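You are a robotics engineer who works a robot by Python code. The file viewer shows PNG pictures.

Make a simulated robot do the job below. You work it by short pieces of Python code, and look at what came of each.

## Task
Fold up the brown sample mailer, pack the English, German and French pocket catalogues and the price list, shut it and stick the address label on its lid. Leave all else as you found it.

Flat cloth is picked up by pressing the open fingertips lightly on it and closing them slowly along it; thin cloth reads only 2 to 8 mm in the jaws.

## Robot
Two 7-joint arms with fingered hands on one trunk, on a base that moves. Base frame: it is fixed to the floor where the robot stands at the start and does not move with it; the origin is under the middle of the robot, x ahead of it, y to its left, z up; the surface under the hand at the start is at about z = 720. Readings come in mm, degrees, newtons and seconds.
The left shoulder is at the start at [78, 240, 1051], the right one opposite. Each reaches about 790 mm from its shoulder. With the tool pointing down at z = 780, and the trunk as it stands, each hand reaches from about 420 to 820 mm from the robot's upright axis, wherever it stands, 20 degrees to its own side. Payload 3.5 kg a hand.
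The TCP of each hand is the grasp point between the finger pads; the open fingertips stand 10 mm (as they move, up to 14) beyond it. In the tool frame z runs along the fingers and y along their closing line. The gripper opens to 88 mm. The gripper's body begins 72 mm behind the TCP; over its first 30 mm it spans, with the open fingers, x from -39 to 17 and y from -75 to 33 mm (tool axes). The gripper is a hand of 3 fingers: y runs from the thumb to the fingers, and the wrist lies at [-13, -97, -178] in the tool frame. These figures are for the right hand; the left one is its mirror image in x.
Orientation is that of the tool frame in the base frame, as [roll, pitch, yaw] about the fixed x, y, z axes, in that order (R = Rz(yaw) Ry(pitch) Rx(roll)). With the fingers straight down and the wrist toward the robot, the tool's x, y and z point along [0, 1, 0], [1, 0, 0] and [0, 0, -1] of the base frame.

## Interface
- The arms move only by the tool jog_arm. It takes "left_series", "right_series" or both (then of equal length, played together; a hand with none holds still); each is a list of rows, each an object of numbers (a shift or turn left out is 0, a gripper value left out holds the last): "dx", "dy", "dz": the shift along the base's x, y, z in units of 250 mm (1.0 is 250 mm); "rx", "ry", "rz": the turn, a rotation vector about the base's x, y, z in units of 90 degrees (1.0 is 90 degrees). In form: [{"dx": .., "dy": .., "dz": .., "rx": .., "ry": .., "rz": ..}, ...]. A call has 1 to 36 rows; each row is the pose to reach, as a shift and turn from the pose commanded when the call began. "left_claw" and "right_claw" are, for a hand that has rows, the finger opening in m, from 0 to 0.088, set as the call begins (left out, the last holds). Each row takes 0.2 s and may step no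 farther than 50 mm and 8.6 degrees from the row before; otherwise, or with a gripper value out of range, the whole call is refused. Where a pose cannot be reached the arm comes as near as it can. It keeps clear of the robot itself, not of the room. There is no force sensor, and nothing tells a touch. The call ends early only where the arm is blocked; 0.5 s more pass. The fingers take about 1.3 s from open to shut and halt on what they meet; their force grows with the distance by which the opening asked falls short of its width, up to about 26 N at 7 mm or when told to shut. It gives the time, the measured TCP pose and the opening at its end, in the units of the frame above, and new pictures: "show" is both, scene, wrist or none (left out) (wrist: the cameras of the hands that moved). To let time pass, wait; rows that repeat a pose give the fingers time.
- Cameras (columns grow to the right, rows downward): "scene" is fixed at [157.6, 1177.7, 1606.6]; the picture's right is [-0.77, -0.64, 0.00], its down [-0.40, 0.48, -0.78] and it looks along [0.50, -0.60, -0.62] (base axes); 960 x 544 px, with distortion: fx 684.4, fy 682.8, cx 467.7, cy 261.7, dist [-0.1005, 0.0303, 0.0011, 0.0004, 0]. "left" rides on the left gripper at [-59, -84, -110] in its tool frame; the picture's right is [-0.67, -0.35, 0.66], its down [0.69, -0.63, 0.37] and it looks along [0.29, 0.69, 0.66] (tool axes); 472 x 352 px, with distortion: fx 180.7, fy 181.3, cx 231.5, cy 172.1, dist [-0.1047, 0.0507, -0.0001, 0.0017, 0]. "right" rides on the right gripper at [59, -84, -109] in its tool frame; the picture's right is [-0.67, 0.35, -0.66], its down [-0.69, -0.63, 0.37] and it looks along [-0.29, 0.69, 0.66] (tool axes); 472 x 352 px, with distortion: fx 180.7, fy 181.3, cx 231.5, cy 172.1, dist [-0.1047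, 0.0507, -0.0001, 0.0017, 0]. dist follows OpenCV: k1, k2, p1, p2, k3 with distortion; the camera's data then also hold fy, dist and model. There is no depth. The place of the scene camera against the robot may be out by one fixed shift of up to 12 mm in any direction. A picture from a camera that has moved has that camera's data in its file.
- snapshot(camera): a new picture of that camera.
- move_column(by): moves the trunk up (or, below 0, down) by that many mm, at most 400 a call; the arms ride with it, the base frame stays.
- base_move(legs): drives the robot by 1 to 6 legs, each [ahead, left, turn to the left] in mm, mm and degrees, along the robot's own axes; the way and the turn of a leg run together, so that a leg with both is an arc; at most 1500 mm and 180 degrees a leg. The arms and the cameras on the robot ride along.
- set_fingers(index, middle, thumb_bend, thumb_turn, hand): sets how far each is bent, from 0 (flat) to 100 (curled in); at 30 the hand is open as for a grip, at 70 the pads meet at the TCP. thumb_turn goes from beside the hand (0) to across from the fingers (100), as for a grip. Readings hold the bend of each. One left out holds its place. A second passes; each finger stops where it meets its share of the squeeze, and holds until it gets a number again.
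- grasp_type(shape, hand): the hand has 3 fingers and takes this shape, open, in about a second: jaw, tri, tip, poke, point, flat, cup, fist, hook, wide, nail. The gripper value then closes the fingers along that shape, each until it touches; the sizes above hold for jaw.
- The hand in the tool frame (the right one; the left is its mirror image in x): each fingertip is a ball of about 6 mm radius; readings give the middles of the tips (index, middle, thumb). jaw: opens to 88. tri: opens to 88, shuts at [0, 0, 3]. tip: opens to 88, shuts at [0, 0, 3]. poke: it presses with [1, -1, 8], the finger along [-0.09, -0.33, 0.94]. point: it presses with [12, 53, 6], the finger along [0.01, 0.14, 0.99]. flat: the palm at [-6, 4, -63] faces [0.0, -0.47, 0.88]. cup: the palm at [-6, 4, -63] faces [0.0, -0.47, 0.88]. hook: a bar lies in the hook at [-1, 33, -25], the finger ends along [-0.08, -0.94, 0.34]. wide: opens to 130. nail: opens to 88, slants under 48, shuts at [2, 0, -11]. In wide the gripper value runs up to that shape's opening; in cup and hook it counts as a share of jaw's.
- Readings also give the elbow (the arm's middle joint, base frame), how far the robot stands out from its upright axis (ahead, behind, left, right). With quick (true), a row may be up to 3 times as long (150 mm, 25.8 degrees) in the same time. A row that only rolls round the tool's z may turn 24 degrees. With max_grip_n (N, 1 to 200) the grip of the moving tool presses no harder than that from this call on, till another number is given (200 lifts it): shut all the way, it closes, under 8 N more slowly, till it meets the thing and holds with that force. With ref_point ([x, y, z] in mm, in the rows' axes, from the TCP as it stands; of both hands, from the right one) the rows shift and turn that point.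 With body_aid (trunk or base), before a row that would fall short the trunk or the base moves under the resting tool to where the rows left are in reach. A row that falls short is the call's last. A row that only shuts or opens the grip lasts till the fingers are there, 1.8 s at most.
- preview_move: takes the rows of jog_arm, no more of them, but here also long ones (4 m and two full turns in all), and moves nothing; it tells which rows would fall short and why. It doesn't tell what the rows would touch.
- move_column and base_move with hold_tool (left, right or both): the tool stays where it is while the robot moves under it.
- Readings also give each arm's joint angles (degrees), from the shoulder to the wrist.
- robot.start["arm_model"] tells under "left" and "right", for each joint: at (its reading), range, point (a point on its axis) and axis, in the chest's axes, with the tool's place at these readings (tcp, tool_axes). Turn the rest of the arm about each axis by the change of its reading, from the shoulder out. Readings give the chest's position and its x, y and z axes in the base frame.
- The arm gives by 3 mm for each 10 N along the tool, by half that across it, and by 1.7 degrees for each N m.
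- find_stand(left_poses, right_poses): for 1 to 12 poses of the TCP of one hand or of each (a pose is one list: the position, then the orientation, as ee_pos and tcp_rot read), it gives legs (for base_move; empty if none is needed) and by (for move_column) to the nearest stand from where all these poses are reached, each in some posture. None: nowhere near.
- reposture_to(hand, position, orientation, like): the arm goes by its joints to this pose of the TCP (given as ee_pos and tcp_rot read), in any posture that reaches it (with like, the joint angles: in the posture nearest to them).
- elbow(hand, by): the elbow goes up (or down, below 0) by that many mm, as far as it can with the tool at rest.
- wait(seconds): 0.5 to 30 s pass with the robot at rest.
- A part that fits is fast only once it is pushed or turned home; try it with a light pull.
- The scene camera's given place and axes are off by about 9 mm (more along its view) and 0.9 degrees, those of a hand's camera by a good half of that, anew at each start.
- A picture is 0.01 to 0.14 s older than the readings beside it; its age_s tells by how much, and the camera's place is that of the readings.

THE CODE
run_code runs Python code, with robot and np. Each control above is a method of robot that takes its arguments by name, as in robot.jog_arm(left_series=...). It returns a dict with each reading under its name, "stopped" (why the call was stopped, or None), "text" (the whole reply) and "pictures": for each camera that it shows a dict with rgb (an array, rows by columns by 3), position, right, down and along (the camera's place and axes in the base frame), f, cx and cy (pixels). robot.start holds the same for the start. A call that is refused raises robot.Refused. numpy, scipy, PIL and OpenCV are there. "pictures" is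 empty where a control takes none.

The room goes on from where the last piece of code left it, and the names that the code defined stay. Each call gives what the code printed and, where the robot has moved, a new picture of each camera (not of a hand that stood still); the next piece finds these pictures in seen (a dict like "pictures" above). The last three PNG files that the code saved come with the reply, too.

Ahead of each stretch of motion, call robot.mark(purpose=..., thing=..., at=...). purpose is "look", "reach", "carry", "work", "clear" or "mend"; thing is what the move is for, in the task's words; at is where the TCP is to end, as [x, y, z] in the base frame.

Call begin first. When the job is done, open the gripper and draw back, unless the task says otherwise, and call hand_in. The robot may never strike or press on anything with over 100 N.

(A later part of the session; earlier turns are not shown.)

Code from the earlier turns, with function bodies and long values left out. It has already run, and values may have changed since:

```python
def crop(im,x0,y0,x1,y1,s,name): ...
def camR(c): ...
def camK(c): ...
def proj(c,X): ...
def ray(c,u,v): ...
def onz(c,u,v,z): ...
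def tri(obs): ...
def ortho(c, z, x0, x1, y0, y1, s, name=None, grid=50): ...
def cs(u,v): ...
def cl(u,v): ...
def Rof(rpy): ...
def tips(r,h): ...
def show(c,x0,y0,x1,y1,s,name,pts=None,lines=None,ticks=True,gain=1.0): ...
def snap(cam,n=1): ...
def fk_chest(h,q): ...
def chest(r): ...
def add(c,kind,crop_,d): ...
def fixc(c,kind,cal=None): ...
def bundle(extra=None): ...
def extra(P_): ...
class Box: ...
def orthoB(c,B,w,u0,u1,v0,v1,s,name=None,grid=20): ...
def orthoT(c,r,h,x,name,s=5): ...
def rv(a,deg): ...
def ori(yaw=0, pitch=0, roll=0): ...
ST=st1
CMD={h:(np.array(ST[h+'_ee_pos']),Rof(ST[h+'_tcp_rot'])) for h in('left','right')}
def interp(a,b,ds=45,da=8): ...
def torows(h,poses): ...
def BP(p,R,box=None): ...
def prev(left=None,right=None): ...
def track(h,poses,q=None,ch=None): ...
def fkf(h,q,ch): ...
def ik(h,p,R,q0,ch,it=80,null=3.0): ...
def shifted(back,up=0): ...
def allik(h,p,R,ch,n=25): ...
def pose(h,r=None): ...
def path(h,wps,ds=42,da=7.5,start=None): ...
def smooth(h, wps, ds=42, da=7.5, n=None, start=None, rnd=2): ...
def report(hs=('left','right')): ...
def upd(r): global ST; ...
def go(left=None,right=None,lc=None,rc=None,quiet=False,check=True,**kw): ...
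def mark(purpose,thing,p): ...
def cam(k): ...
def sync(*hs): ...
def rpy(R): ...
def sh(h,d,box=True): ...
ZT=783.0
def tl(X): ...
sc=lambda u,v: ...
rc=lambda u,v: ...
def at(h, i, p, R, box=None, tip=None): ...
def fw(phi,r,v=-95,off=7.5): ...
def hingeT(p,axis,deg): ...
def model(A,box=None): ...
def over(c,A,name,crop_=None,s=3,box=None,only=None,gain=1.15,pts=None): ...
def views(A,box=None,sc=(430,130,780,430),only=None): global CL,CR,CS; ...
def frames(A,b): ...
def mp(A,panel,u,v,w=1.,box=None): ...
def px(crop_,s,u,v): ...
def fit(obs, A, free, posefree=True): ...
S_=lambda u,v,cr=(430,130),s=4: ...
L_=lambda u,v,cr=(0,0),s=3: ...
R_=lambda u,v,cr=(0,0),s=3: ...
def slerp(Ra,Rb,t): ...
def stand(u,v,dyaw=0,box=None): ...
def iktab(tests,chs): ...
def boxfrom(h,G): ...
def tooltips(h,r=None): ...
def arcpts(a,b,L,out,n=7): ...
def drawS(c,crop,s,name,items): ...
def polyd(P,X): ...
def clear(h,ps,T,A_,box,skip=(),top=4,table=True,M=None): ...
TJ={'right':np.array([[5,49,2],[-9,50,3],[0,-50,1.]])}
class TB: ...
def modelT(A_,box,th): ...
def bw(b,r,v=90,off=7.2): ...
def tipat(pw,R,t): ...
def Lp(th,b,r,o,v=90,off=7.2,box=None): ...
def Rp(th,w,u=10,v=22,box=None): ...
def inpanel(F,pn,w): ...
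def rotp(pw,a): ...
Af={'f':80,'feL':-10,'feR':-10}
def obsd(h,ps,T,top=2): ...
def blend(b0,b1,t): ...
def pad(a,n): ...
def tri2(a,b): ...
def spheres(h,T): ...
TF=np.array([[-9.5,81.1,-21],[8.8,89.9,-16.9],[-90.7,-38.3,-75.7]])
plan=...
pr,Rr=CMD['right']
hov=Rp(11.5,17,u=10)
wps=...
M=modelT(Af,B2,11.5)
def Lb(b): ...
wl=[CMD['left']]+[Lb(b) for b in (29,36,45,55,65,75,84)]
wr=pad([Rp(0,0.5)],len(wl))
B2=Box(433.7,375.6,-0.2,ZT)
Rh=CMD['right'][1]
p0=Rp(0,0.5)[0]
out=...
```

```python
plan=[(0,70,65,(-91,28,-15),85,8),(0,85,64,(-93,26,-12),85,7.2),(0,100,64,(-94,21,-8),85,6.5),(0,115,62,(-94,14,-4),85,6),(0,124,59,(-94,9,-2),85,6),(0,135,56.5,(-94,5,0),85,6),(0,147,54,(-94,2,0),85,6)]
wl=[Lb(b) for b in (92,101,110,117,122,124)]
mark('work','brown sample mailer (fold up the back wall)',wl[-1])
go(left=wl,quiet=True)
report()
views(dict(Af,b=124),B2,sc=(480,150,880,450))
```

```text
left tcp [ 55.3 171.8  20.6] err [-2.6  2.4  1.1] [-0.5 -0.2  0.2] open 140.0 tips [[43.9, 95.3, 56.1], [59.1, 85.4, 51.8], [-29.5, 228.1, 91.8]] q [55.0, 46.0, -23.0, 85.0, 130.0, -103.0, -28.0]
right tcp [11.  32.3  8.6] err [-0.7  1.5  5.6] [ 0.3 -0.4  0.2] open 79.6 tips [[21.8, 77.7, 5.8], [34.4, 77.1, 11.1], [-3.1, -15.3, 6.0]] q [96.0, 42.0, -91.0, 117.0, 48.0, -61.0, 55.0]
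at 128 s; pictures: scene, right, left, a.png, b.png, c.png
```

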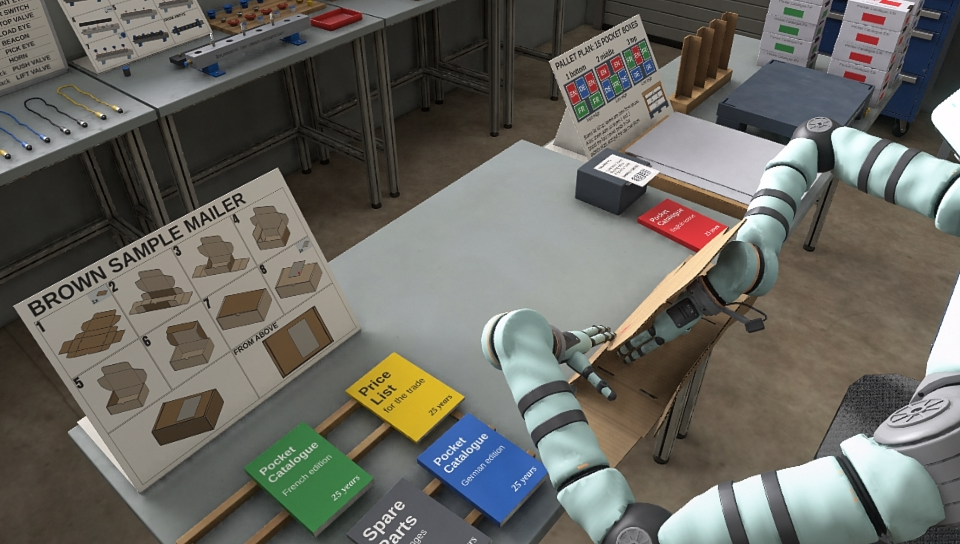

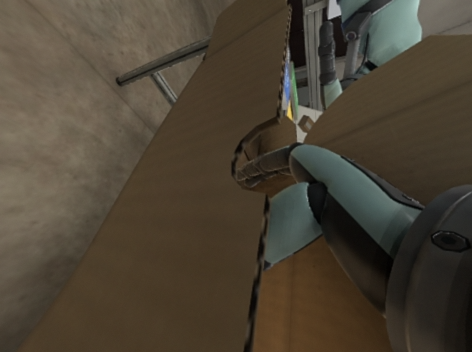

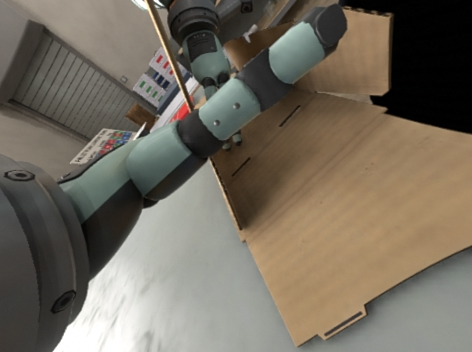

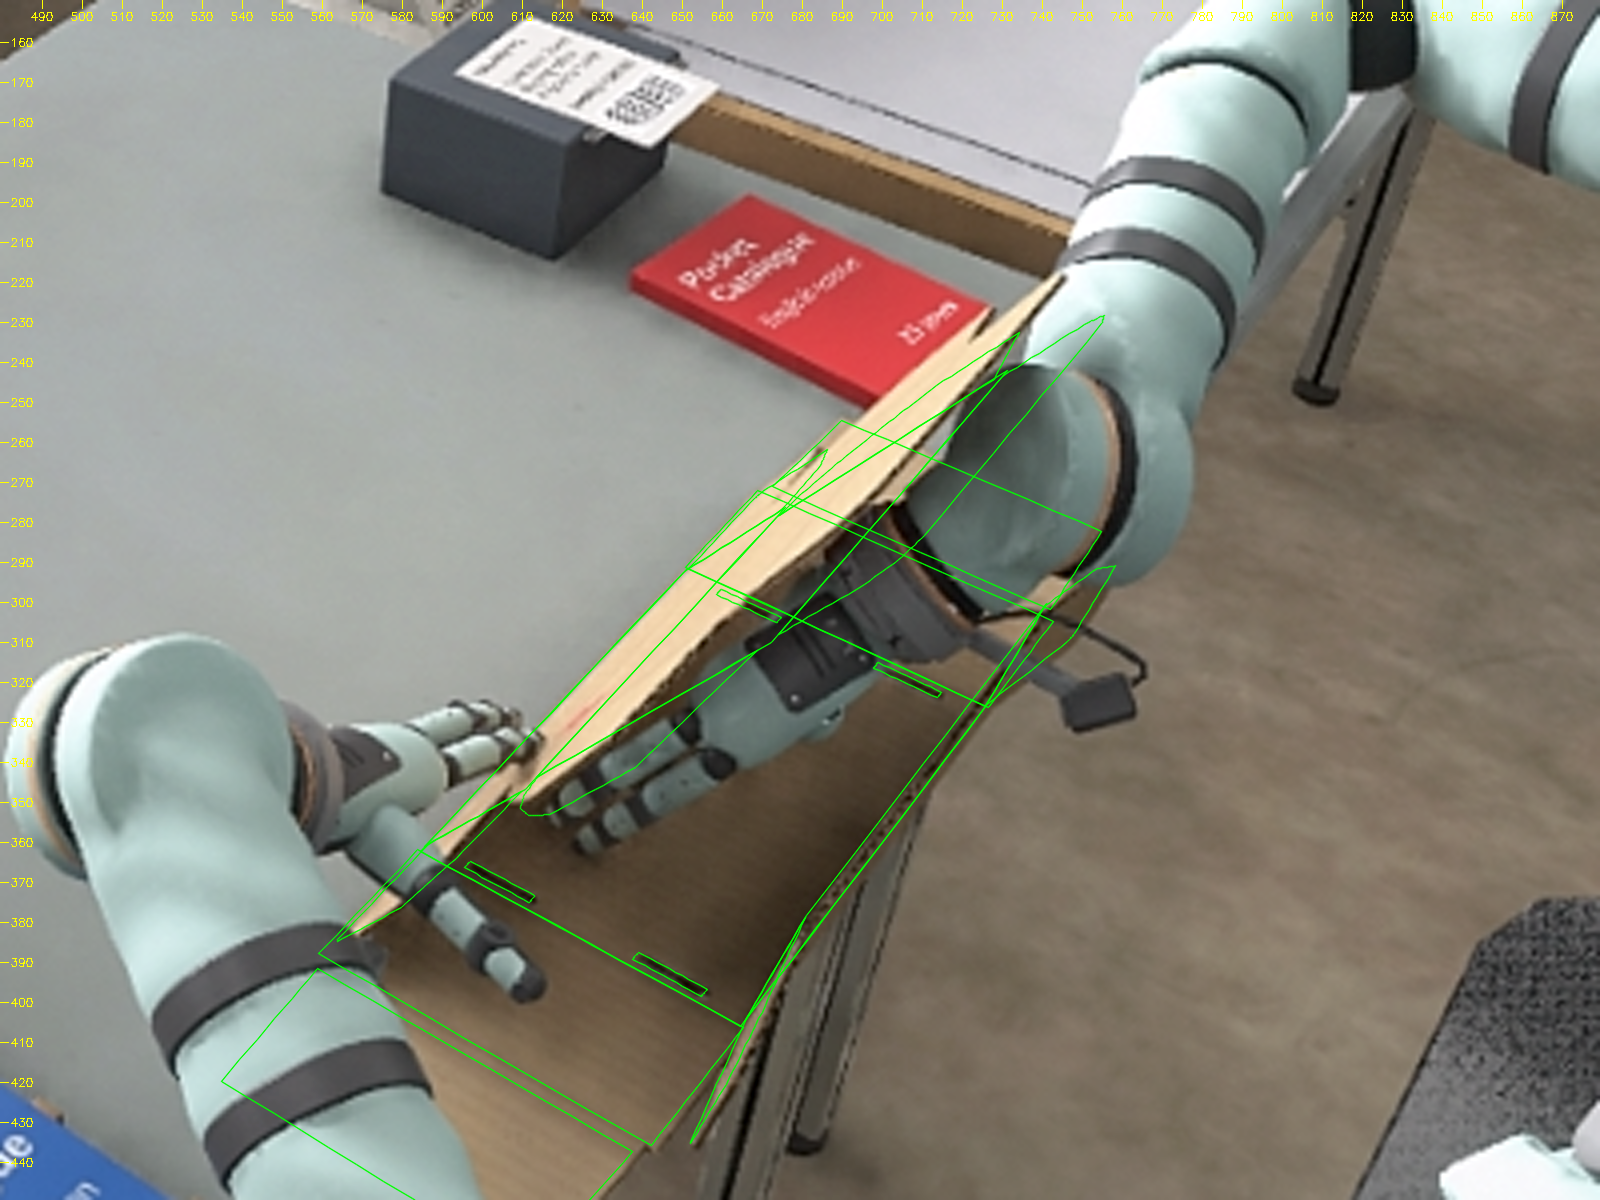

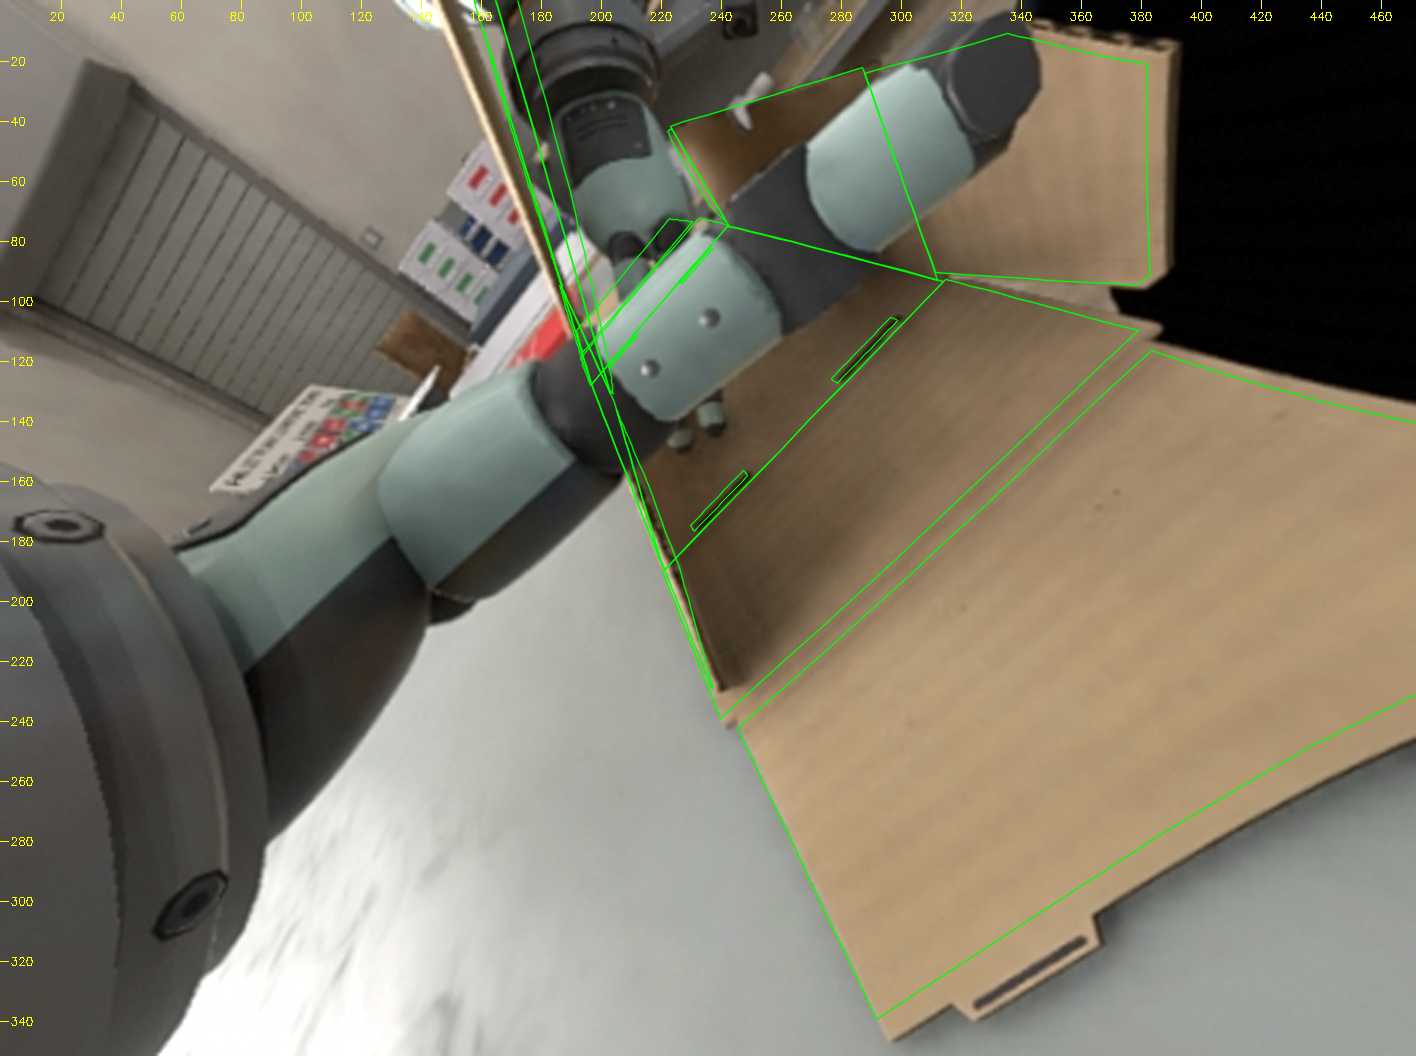

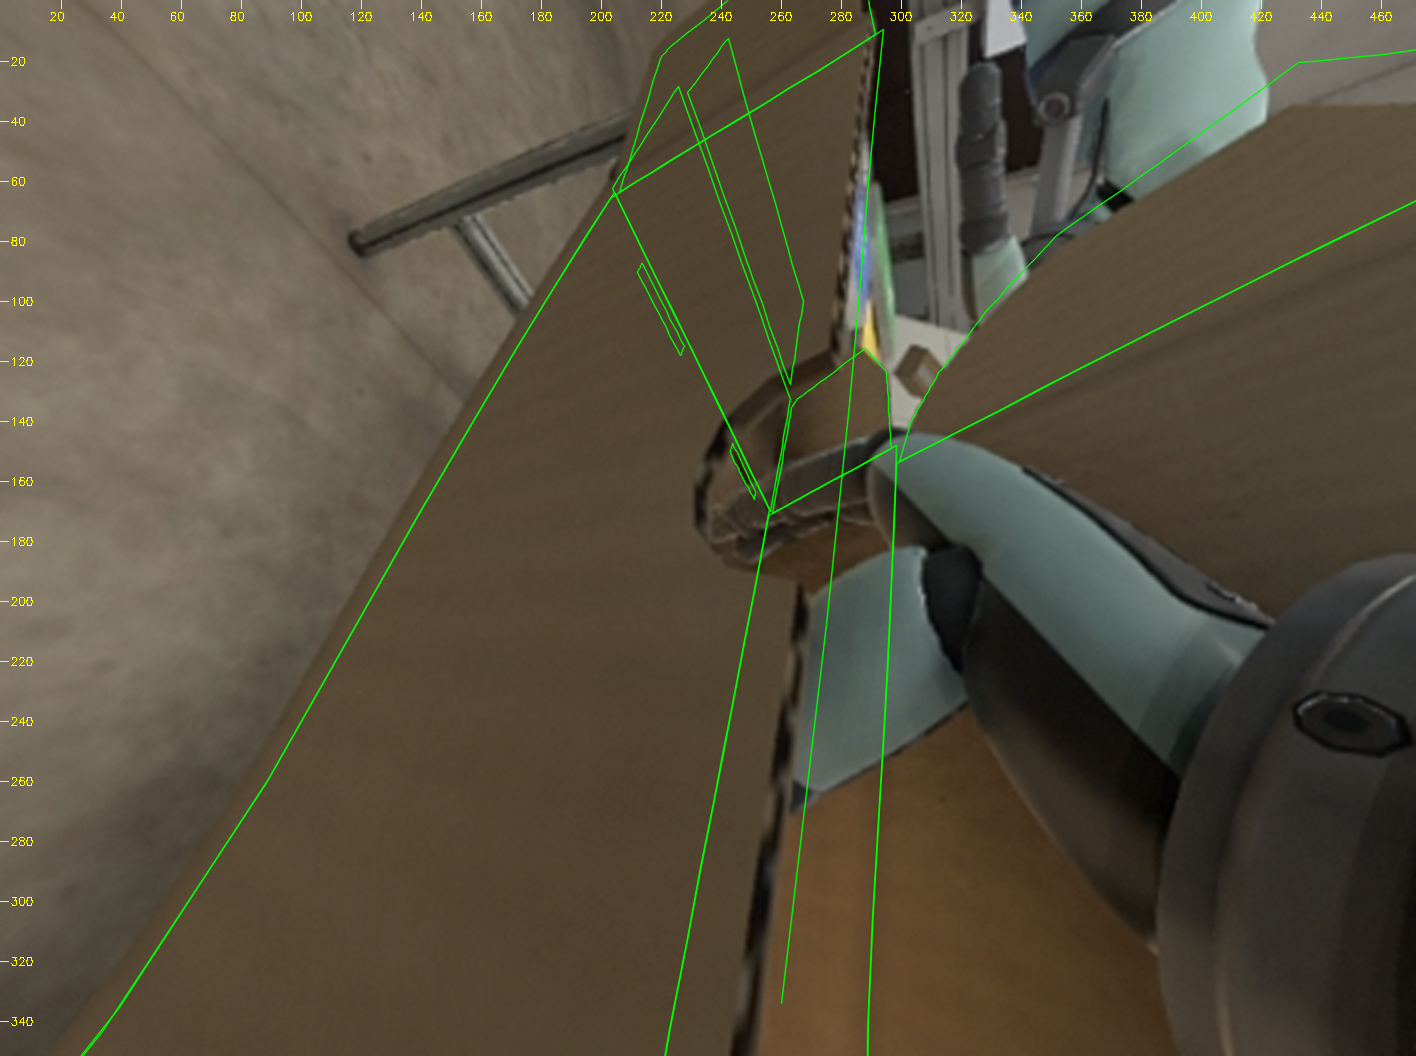

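```python
o1=[(p0+B2.R@np.array(d),Rh) for d in [(0,0,3),(0,0,6),(-1,-1,9),(-3,-3,13)]]
mark('clear','brown sample mailer (right hand out from under the lid)',out[-1])
go(right=o1,left=pad([Lb(125.5)],4),quiet=True)
report()
views(dict(Af,b=124),B2,sc=(480,150,880,450))
```

```text
left tcp [ 55.7 170.2  20.5] err [-1.3  0.4  1.2] [-0.1 -0.   0.3] open 139.3 tips [[43.2, 94.2, 54.3], [59.5, 83.4, 50.4], [-29.4, 225.3, 92.3]] q [55.0, 46.0, -23.0, 86.0, 129.0, -102.0, -27.0]
right tcp [ 6.7 26.7 14.6] err [-1.1 -0.9 -1.4] [-0.3 -0.   0.1] open 80.1 tips [[18.7, 73.6, 10.6], [30.7, 70.0, 16.5], [-8.2, -19.8, 12.1]] q [97.0, 44.0, -91.0, 119.0, 50.0, -62.0, 55.0]
at 130 s; pictures: scene, right, a.png, b.png, c.png
```

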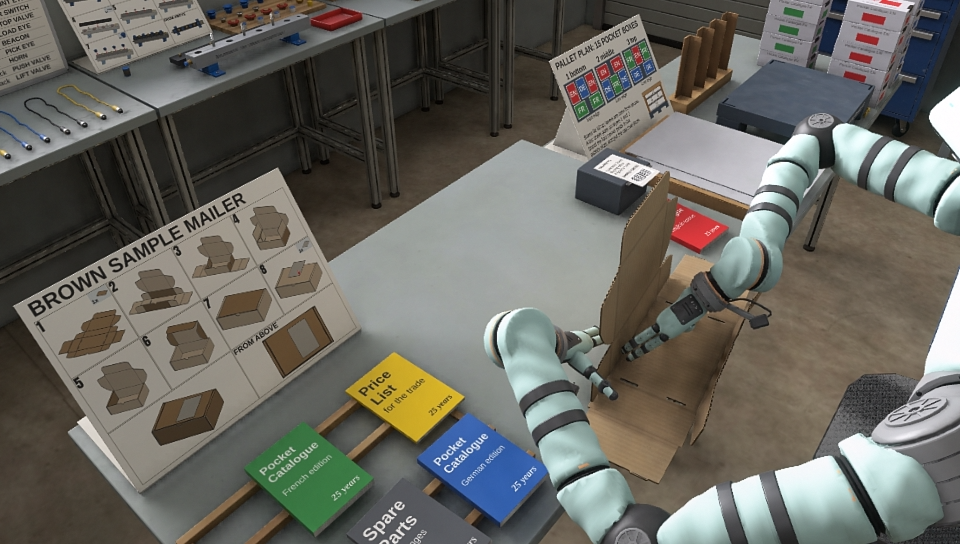

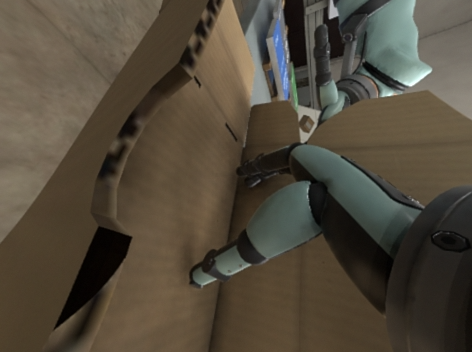

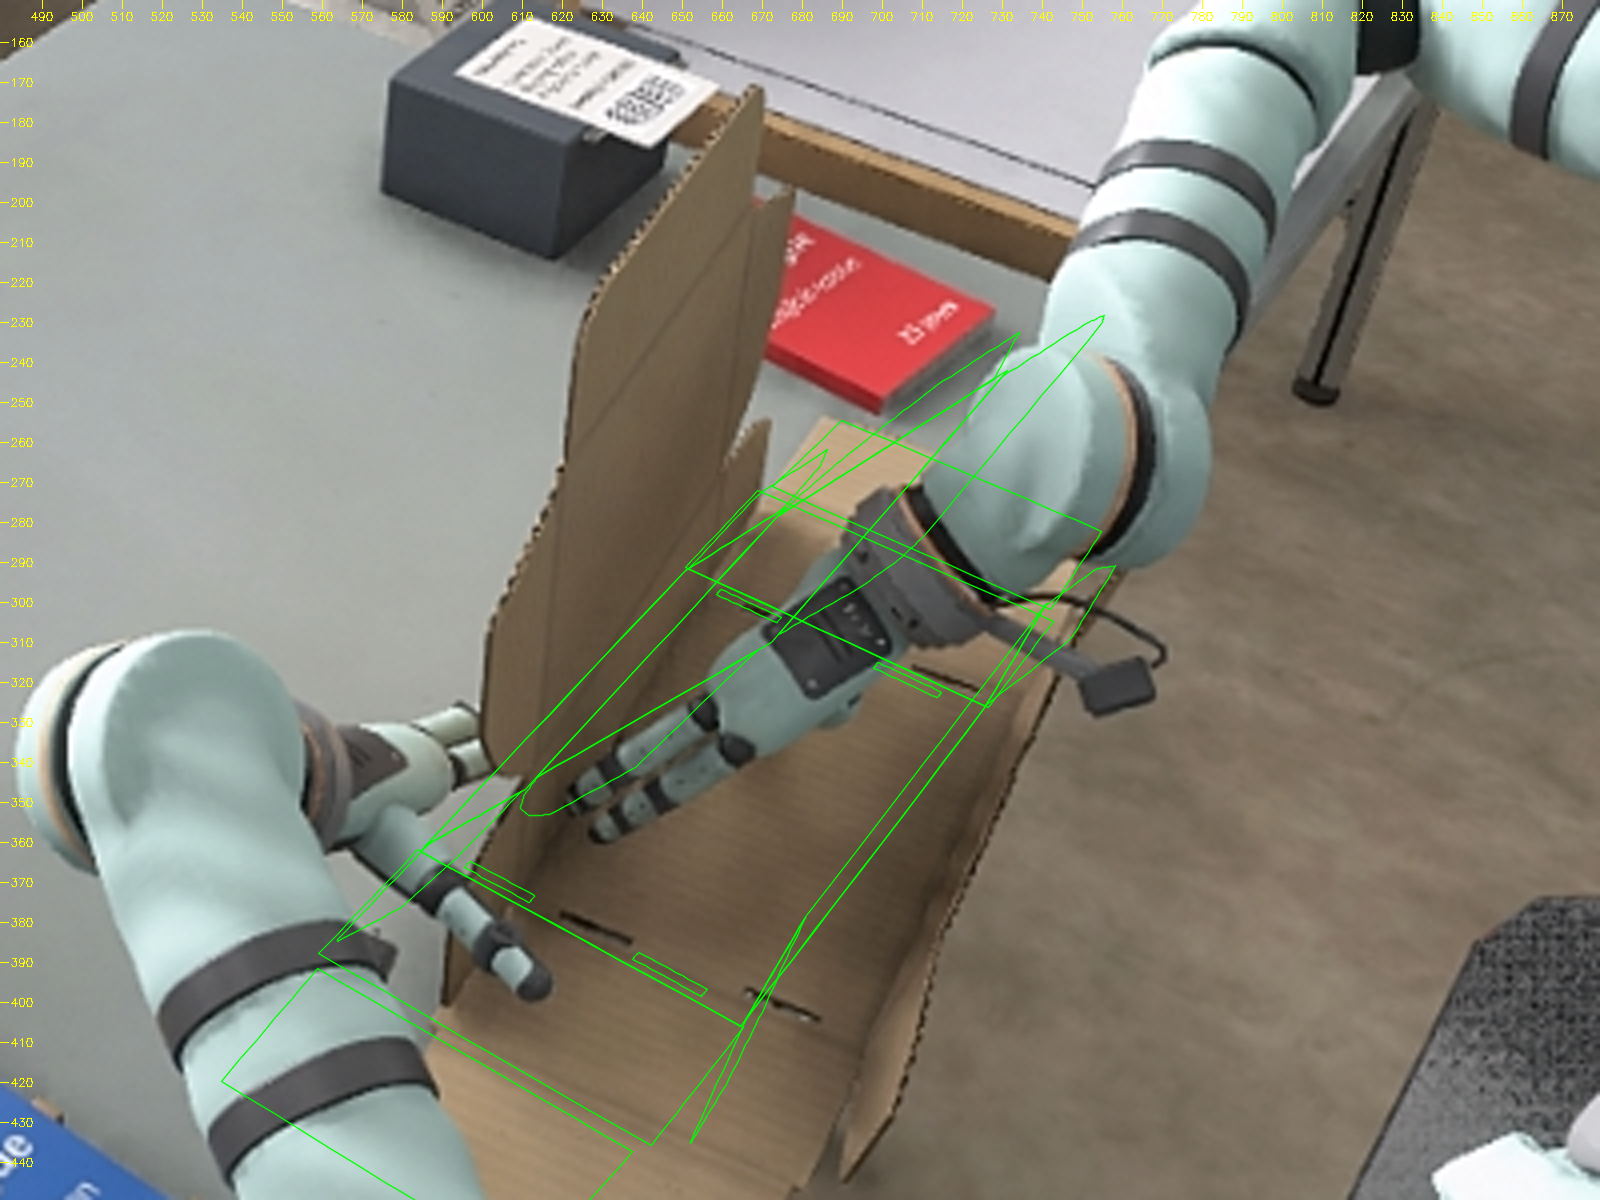

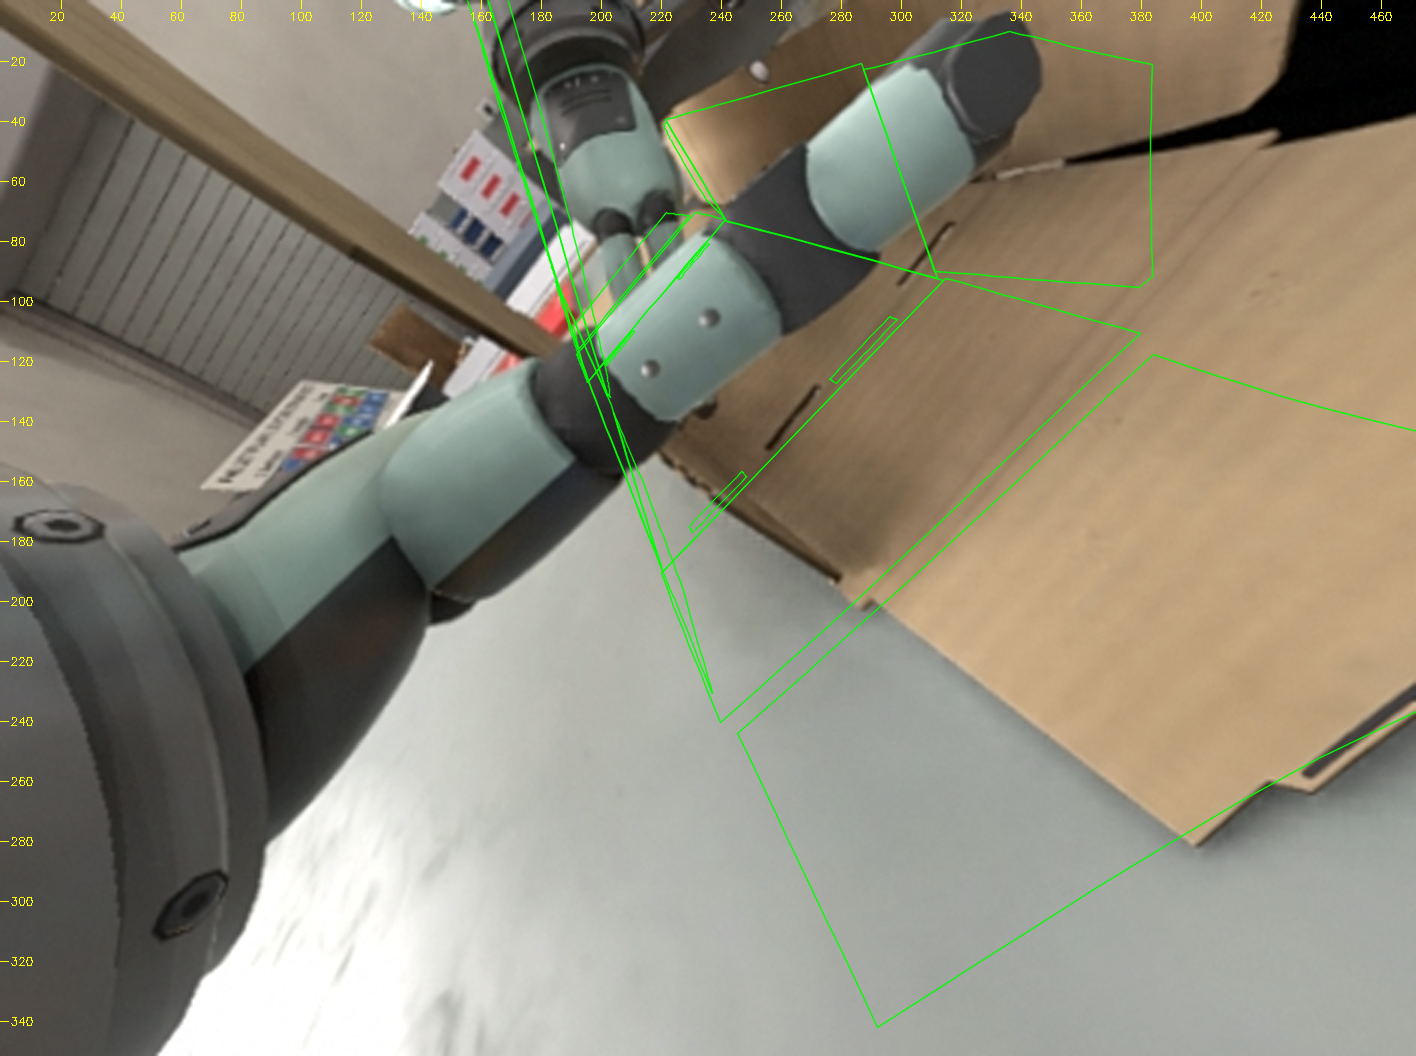

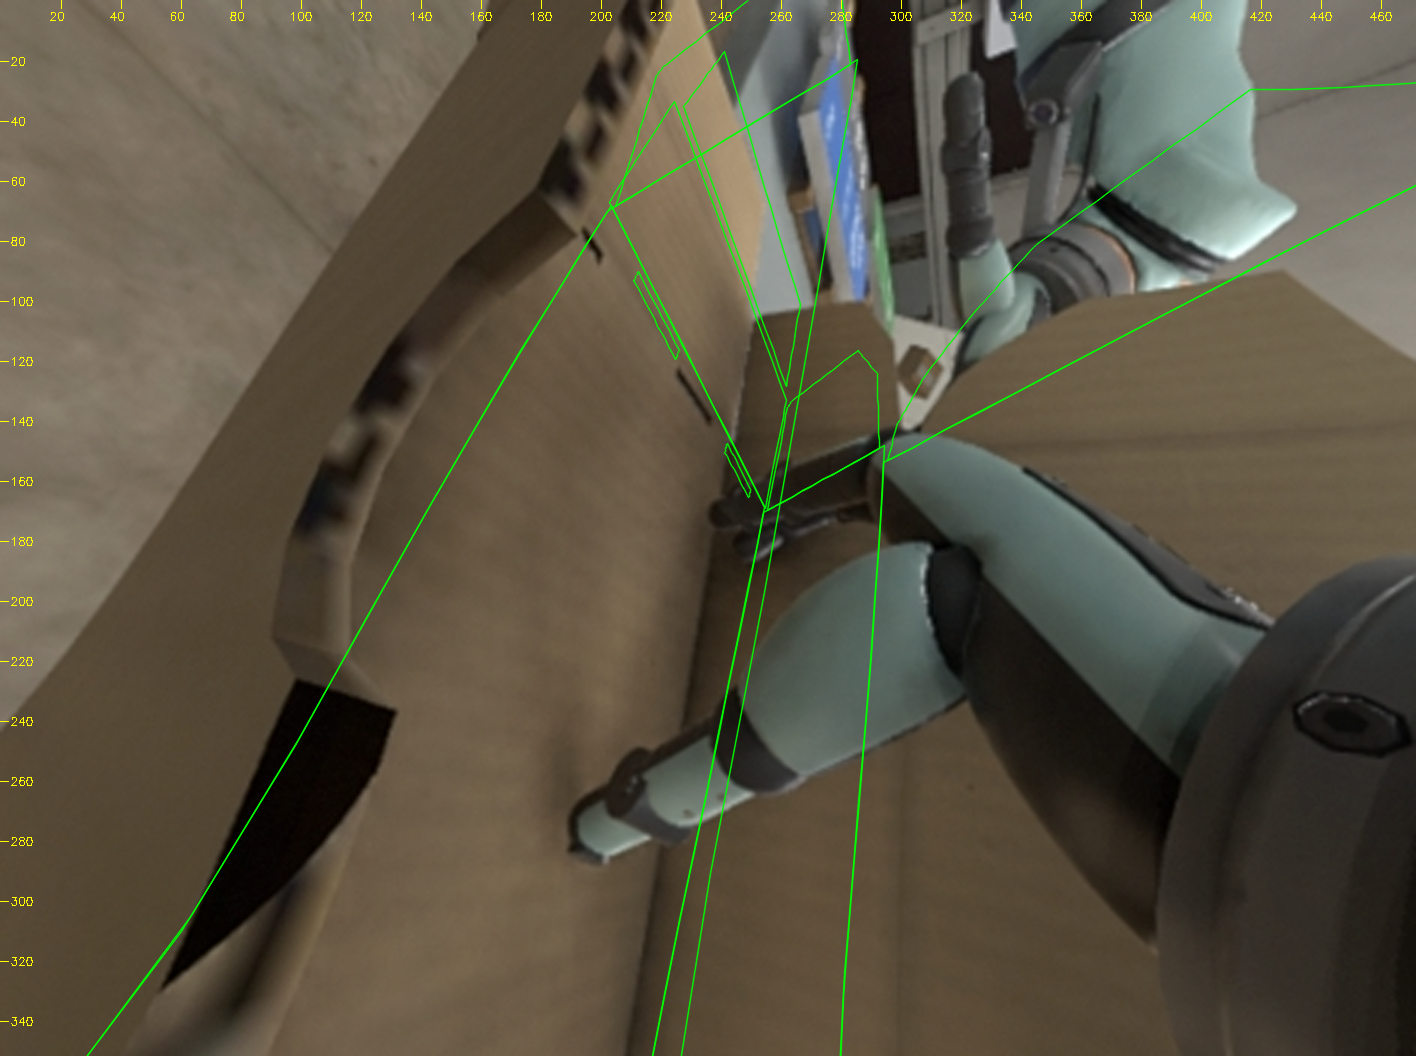

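```python
cr=(480,150)
obs=[(*S_(560,913,cr),'base',(52.5,104)),(*S_(632,943,cr),'base',(23,104)),(*S_(745,990,cr),'base',(-23,104)),(*S_(820,1020,cr),'base',(-52.5,104)),
(*S_(913,667,cr),'base',(-23,-104)),(*S_(976,689,cr),'base',(-52.5,-104)),(*L_(768,449),'base',(52.5,104)),(*L_(818,387),'base',(23,104)),(*L_(899,284),'base',(-23,104)),(*L_(953,223),'base',(-52.5,104)),(*L_(1196,846),'iL',(68,252.5)),
(*R_(678,371),'base',(23,104)),(*R_(711,424),'base',(52.5,104)),(*S_(521,776,cr),'b',(140.5,107)),(*S_(565,466,cr),'lid',(278.5,97)),(*S_(752,208,cr),'lid',(278.5,-97)),(*R_(578,235),'f',(-139.5,10)),(*S_(960,850,cr),'f',(-139.5,20),(-139.5,107))]
A1,B3=fit(obs,dict(Af,b=88,lid=0,tilt=0,dz=0,roll=0),['b','lid','f','tilt','dz'])
print([B3.L(t).round(1) for t in tips(ST,'right')],[B3.L(t).round(1) for t in tips(ST,'left')])
print(clear('right',pose('right'),tooltips('right'),A1,B3,top=5)); print(clear('left',pose('left'),TF,A1,B3,top=4))
views(A1,B3,sc=(480,150,880,450))
```

```text
shift [-26.5   2.6   7.8] pose [406.5 369.6 783. ] 7.8 {'b': np.float64(86.4), 'lid': np.float64(2.2), 'f': np.float64(79.7), 'tilt': np.float64(0.6), 'dz': np.float64(-1.3)} res [0.9 0.6 0.2 0.4 1.2 1.  0.3 0.7 0.5 1.2 2.3 0.5 0.5 0.9 1.3 1.4 1.5 4. ]
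[array([54.4, 64.1, 10.6]), array([65.9, 59. , 16.5]), array([ 15.1, -24.8,  12.1])] [array([81.6, 81.2, 54.3]), array([96.2, 68.2, 50.4]), array([ 27.6, 221. ,  92.3])]
[(-0.6, 'b', 'mid7'), (3.7, 'base', 'idx7'), (4.6, 'table', 'idx7'), (11.6, 'f', 'cam'), (22.8, 'lid', 'mid3')]
[(-1.7, 'b', 'idx7'), (0.9, 'lid', 'idx5'), (2.0, 'lfL', 'idx5'), (6.8, 'beL', 'idx4')]
at 130 s; pictures: a.png, b.png, c.png
```

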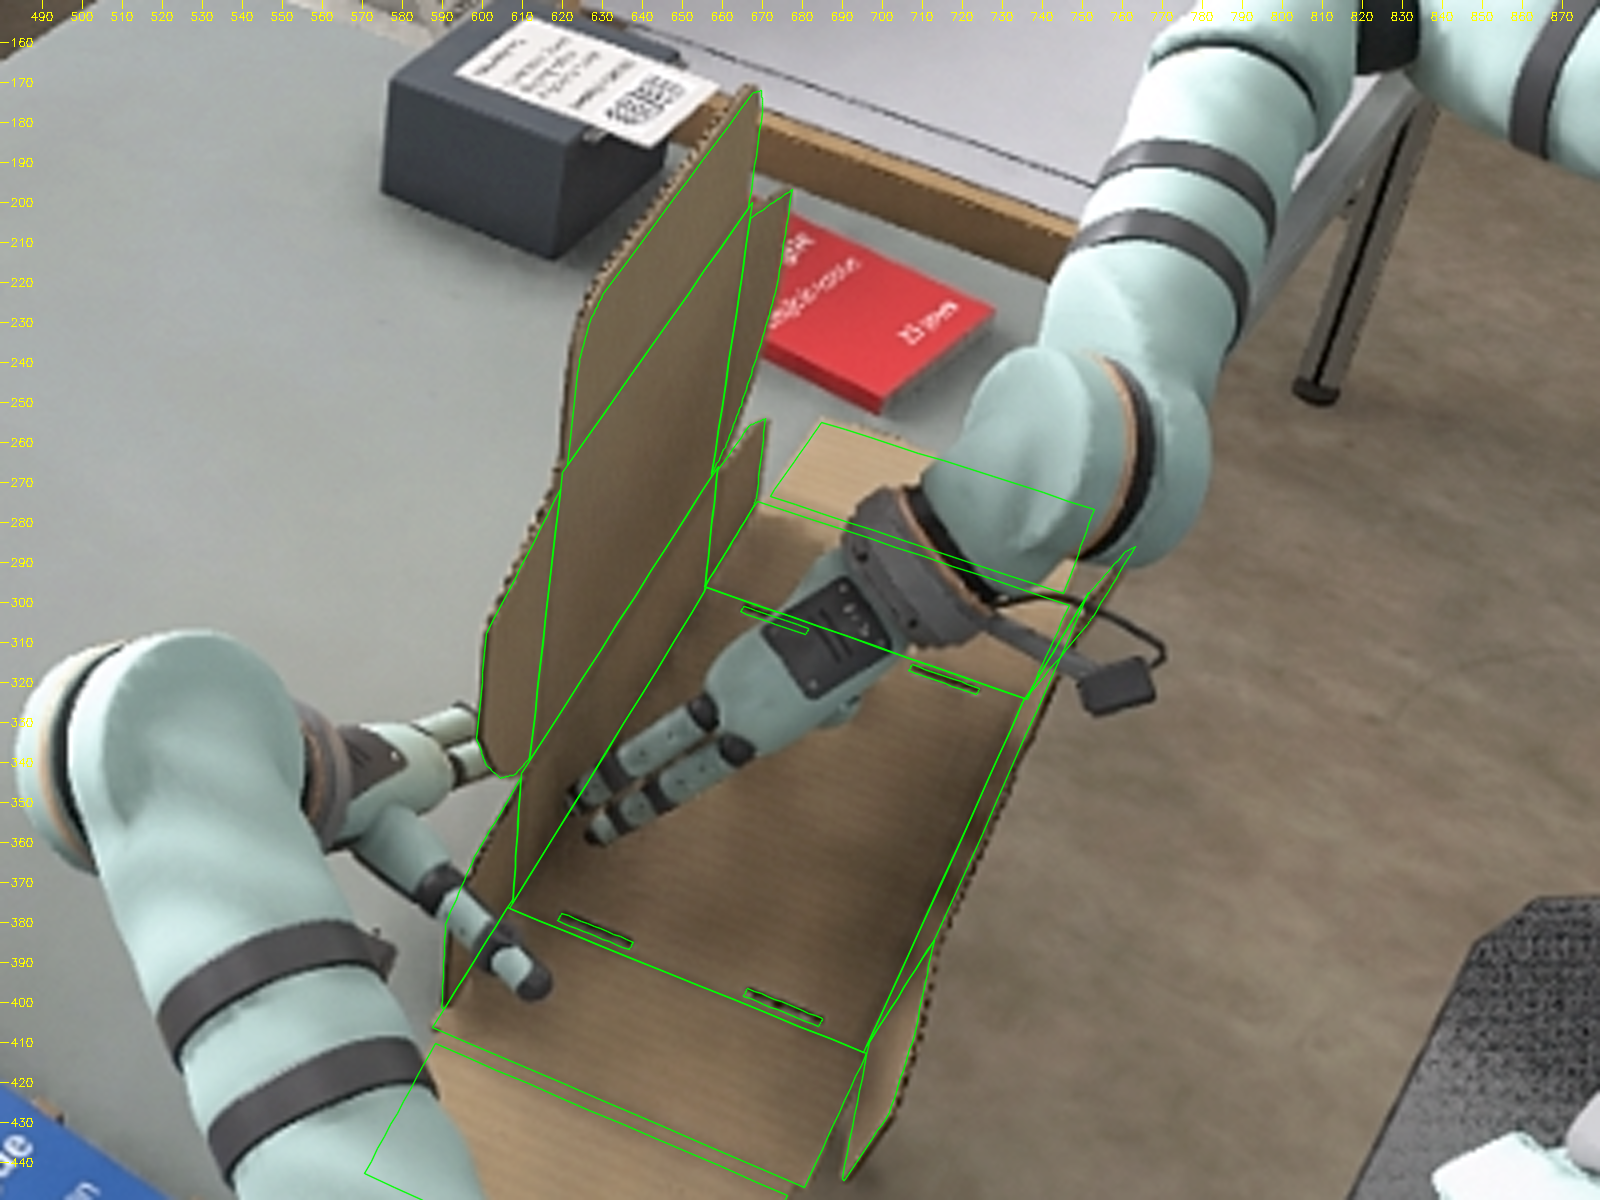

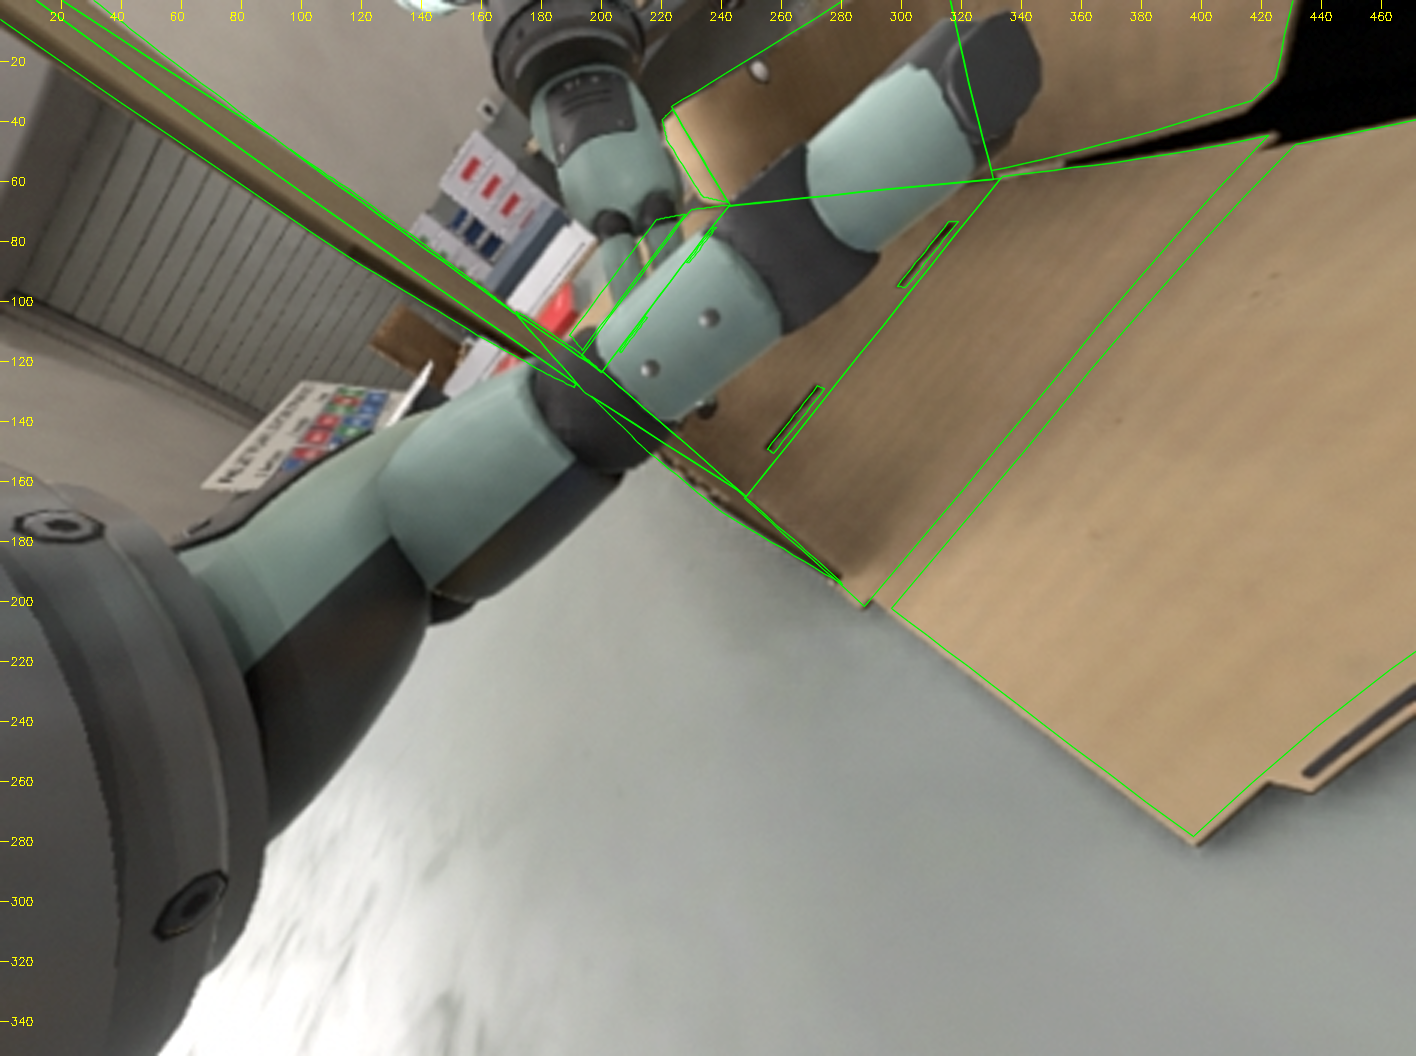

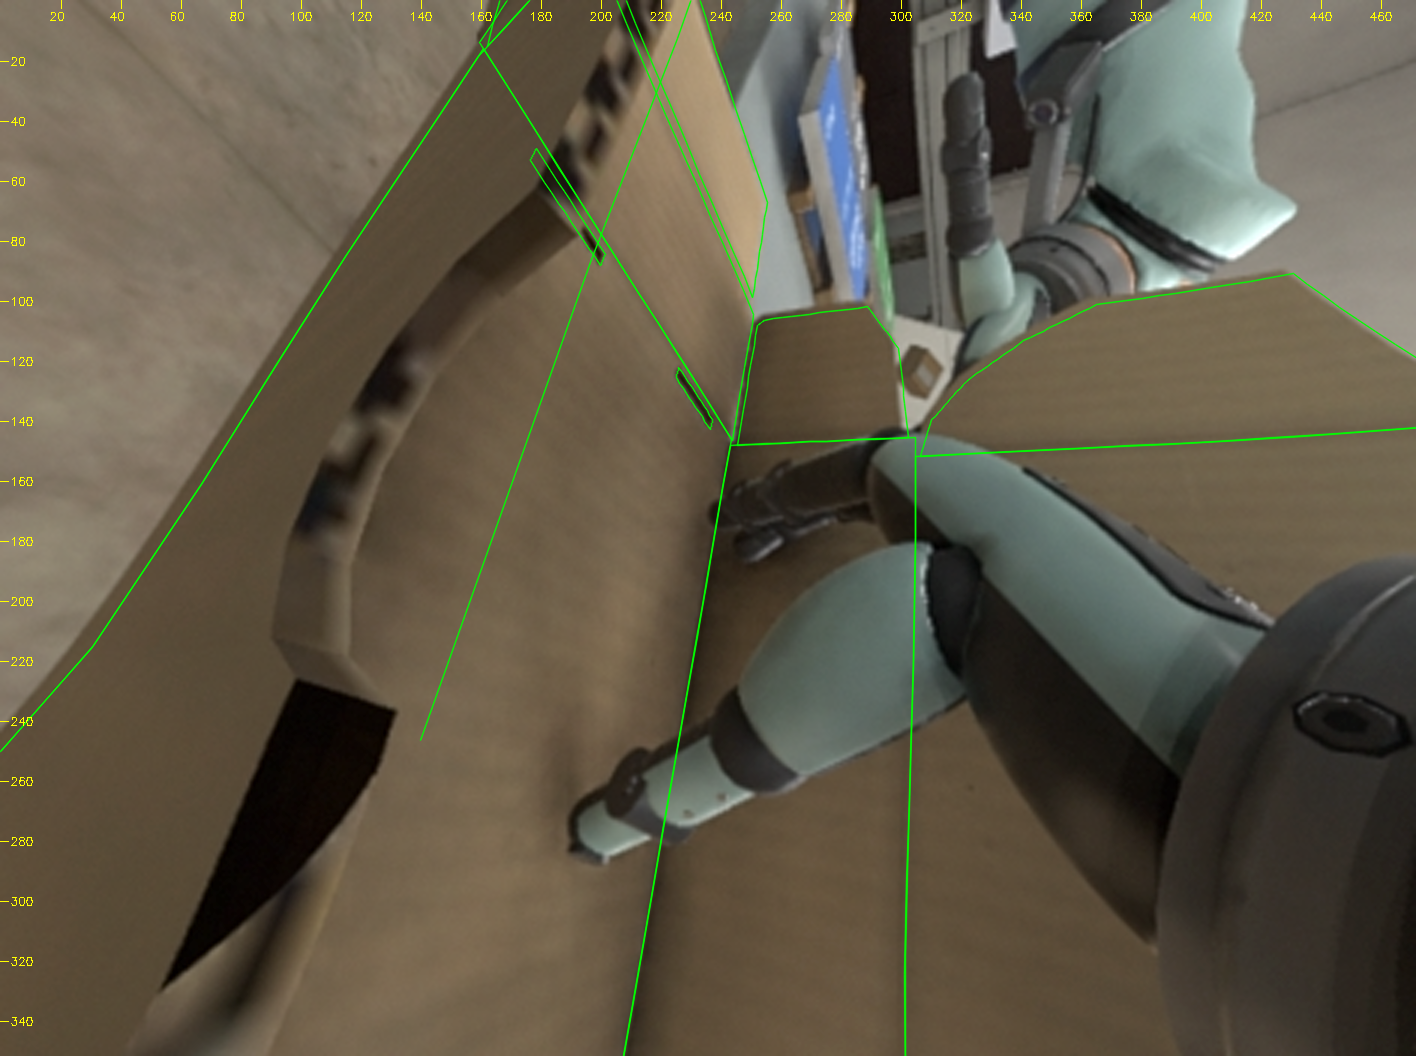

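```python
Bq=Box(440,374,2,ZT)
for yaw in (70,80,90):
 for roll in (-18,-24,-30):
  for u in (-16,-8,0):
    ps=BP((u,25,8),ori(yaw,2,roll),Bq)
    c1=clear('right',ps,TJ['right'],dict(Af,b=146,lid=-60),Bq,skip=('base','lid','tuck','lfL','lfR','oL','oR','iL','iR'),table=False,top=2)
    for lid in range(0,-70,-3):
        M=model(dict(Af,b=146,lid=lid),Bq); Mk={k:M[k] for k in ('lid','tuck','lfR')}
        # signed: all spheres on the inner side of the lid plane
        F=frames(dict(Af,b=146,lid=lid),Bq)
        S=spheres('right',TJ['right']); d=[(inpanel(F,'lid',ps[0]+ps[1]@q)[2]-r-1,n) for n,q,r in S if inpanel(F,'lid',ps[0]+ps[1]@q)[0]>140]
        if min(d)[0]>0: break
    print(yaw,roll,u,c1,lid,min(d)[1],[Bq.L(ps[0]+ps[1]@t)[0].round() for t in TJ['right']])
```

```text
70 -18 -16 [(4.2, 'b', 'mid4'), (17.5, 'f', 'th0')] -36 mid4 [np.float64(-4.0), np.float64(10.0), np.float64(-32.0)]
70 -18 -8 [(-3.8, 'b', 'mid4'), (23.8, 'f', 'palm')] -69 mid4 [np.float64(4.0), np.float64(18.0), np.float64(-24.0)]
70 -18 0 [(-5.1, 'b', 'mid4'), (24.5, 'beL', 'mid4')] -69 mid4 [np.float64(12.0), np.float64(26.0), np.float64(-16.0)]
70 -24 -16 [(6.4, 'b', 'mid5'), (10.2, 'f', 'palm')] -30 wrist [np.float64(-3.0), np.float64(9.0), np.float64(-32.0)]
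70 -24 -8 [(-0.6, 'b', 'mid4'), (14.8, 'f', 'palm')] -45 mid4 [np.float64(5.0), np.float64(17.0), np.float64(-24.0)]
70 -24 0 [(-7.2, 'b', 'mid4'), (19.2, 'f', 'flange')] -69 mid4 [np.float64(13.0), np.float64(25.0), np.float64(-16.0)]
70 -30 -16 [(2.2, 'f', 'palm'), (8.4, 'b', 'mid5')] -24 wrist [np.float64(-3.0), np.float64(9.0), np.float64(-32.0)]
70 -30 -8 [(2.5, 'b', 'mid4'), (5.7, 'f', 'palm')] -27 mid4 [np.float64(5.0), np.float64(17.0), np.float64(-24.0)]
70 -30 0 [(-5.5, 'b', 'mid4'), (10.6, 'f', 'flange')] -69 mid4 [np.float64(13.0), np.float64(25.0), np.float64(-16.0)]
80 -18 -16 [(12.2, 'b', 'mid5'), (20.8, 'f', 'palm')] -42 wrist [np.float64(-12.0), np.float64(2.0), np.float64(-24.0)]
80 -18 -8 [(5.0, 'b', 'mid4'), (25.0, 'beL', 'mid5')] -45 mid4 [np.float64(-4.0), np.float64(10.0), np.float64(-16.0)]
80 -18 0 [(-2.9, 'b', 'mid4'), (22.9, 'beL', 'mid5')] -69 mid4 [np.float64(4.0), np.float64(18.0), np.float64(-8.0)]
80 -24 -16 [(11.8, 'f', 'palm'), (14.3, 'b', 'mid5')] -33 wrist [np.float64(-12.0), np.float64(1.0), np.float64(-24.0)]
80 -24 -8 [(7.3, 'b', 'mid5'), (17.0, 'f', 'palm')] -36 wrist [np.float64(-4.0), np.float64(9.0), np.float64(-16.0)]
80 -24 0 [(0.4, 'b', 'mid4'), (21.8, 'f', 'stalk')] -39 mid4 [np.float64(4.0), np.float64(17.0), np.float64(-8.0)]
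80 -30 -16 [(2.6, 'f', 'palm'), (16.6, 'b', 'mid5')] -27 wrist [np.float64(-12.0), np.float64(1.0), np.float64(-23.0)]
80 -30 -8 [(7.4, 'f', 'palm'), (9.4, 'b', 'mid5')] -30 wrist [np.float64(-4.0), np.float64(9.0), np.float64(-15.0)]
80 -30 0 [(3.3, 'b', 'mid5'), (13.0, 'f', 'palm')] -33 wrist [np.float64(4.0), np.float64(17.0), np.float64(-7.0)]
90 -18 -16 [(20.8, 'b', 'mid5'), (22.8, 'f', 'palm')] -48 wrist [np.float64(-21.0), np.float64(-7.0), np.float64(-15.0)]
90 -18 -8 [(13.3, 'b', 'mid5'), (19.1, 'f', 'cam')] -51 wrist [np.float64(-13.0), np.float64(1.0), np.float64(-7.0)]
90 -18 0 [(6.1, 'b', 'mid4'), (15.6, 'f', 'cam')] -54 wrist [np.float64(-5.0), np.float64(9.0), np.float64(1.0)]
90 -24 -16 [(13.6, 'f', 'palm'), (23.1, 'b', 'mid5')] -39 wrist [np.float64(-20.0), np.float64(-7.0), np.float64(-15.0)]
90 -24 -8 [(15.5, 'b', 'mid5'), (17.5, 'f', 'cam')] -42 wrist [np.float64(-12.0), np.float64(1.0), np.float64(-7.0)]
90 -24 0 [(8.4, 'b', 'mid5'), (11.5, 'f', 'cam')] -45 wrist [np.float64(-4.0), np.float64(9.0), np.float64(1.0)]
90 -30 -16 [(4.2, 'f', 'palm'), (25.0, 'b', 'mid6')] -33 wrist [np.float64(-20.0), np.float64(-8.0), np.float64(-15.0)]
90 -30 -8 [(10.5, 'f', 'palm'), (17.9, 'b', 'mid5')] -36 wrist [np.float64(-12.0), np.float64(0.0), np.float64(-7.0)]
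90 -30 0 [(10.6, 'b', 'mid5'), (12.1, 'f', 'cam')] -39 wrist [np.float64(-4.0), np.float64(8.0), np.float64(1.0)]
at 130 s; pictures: none, as the robot has not moved
```

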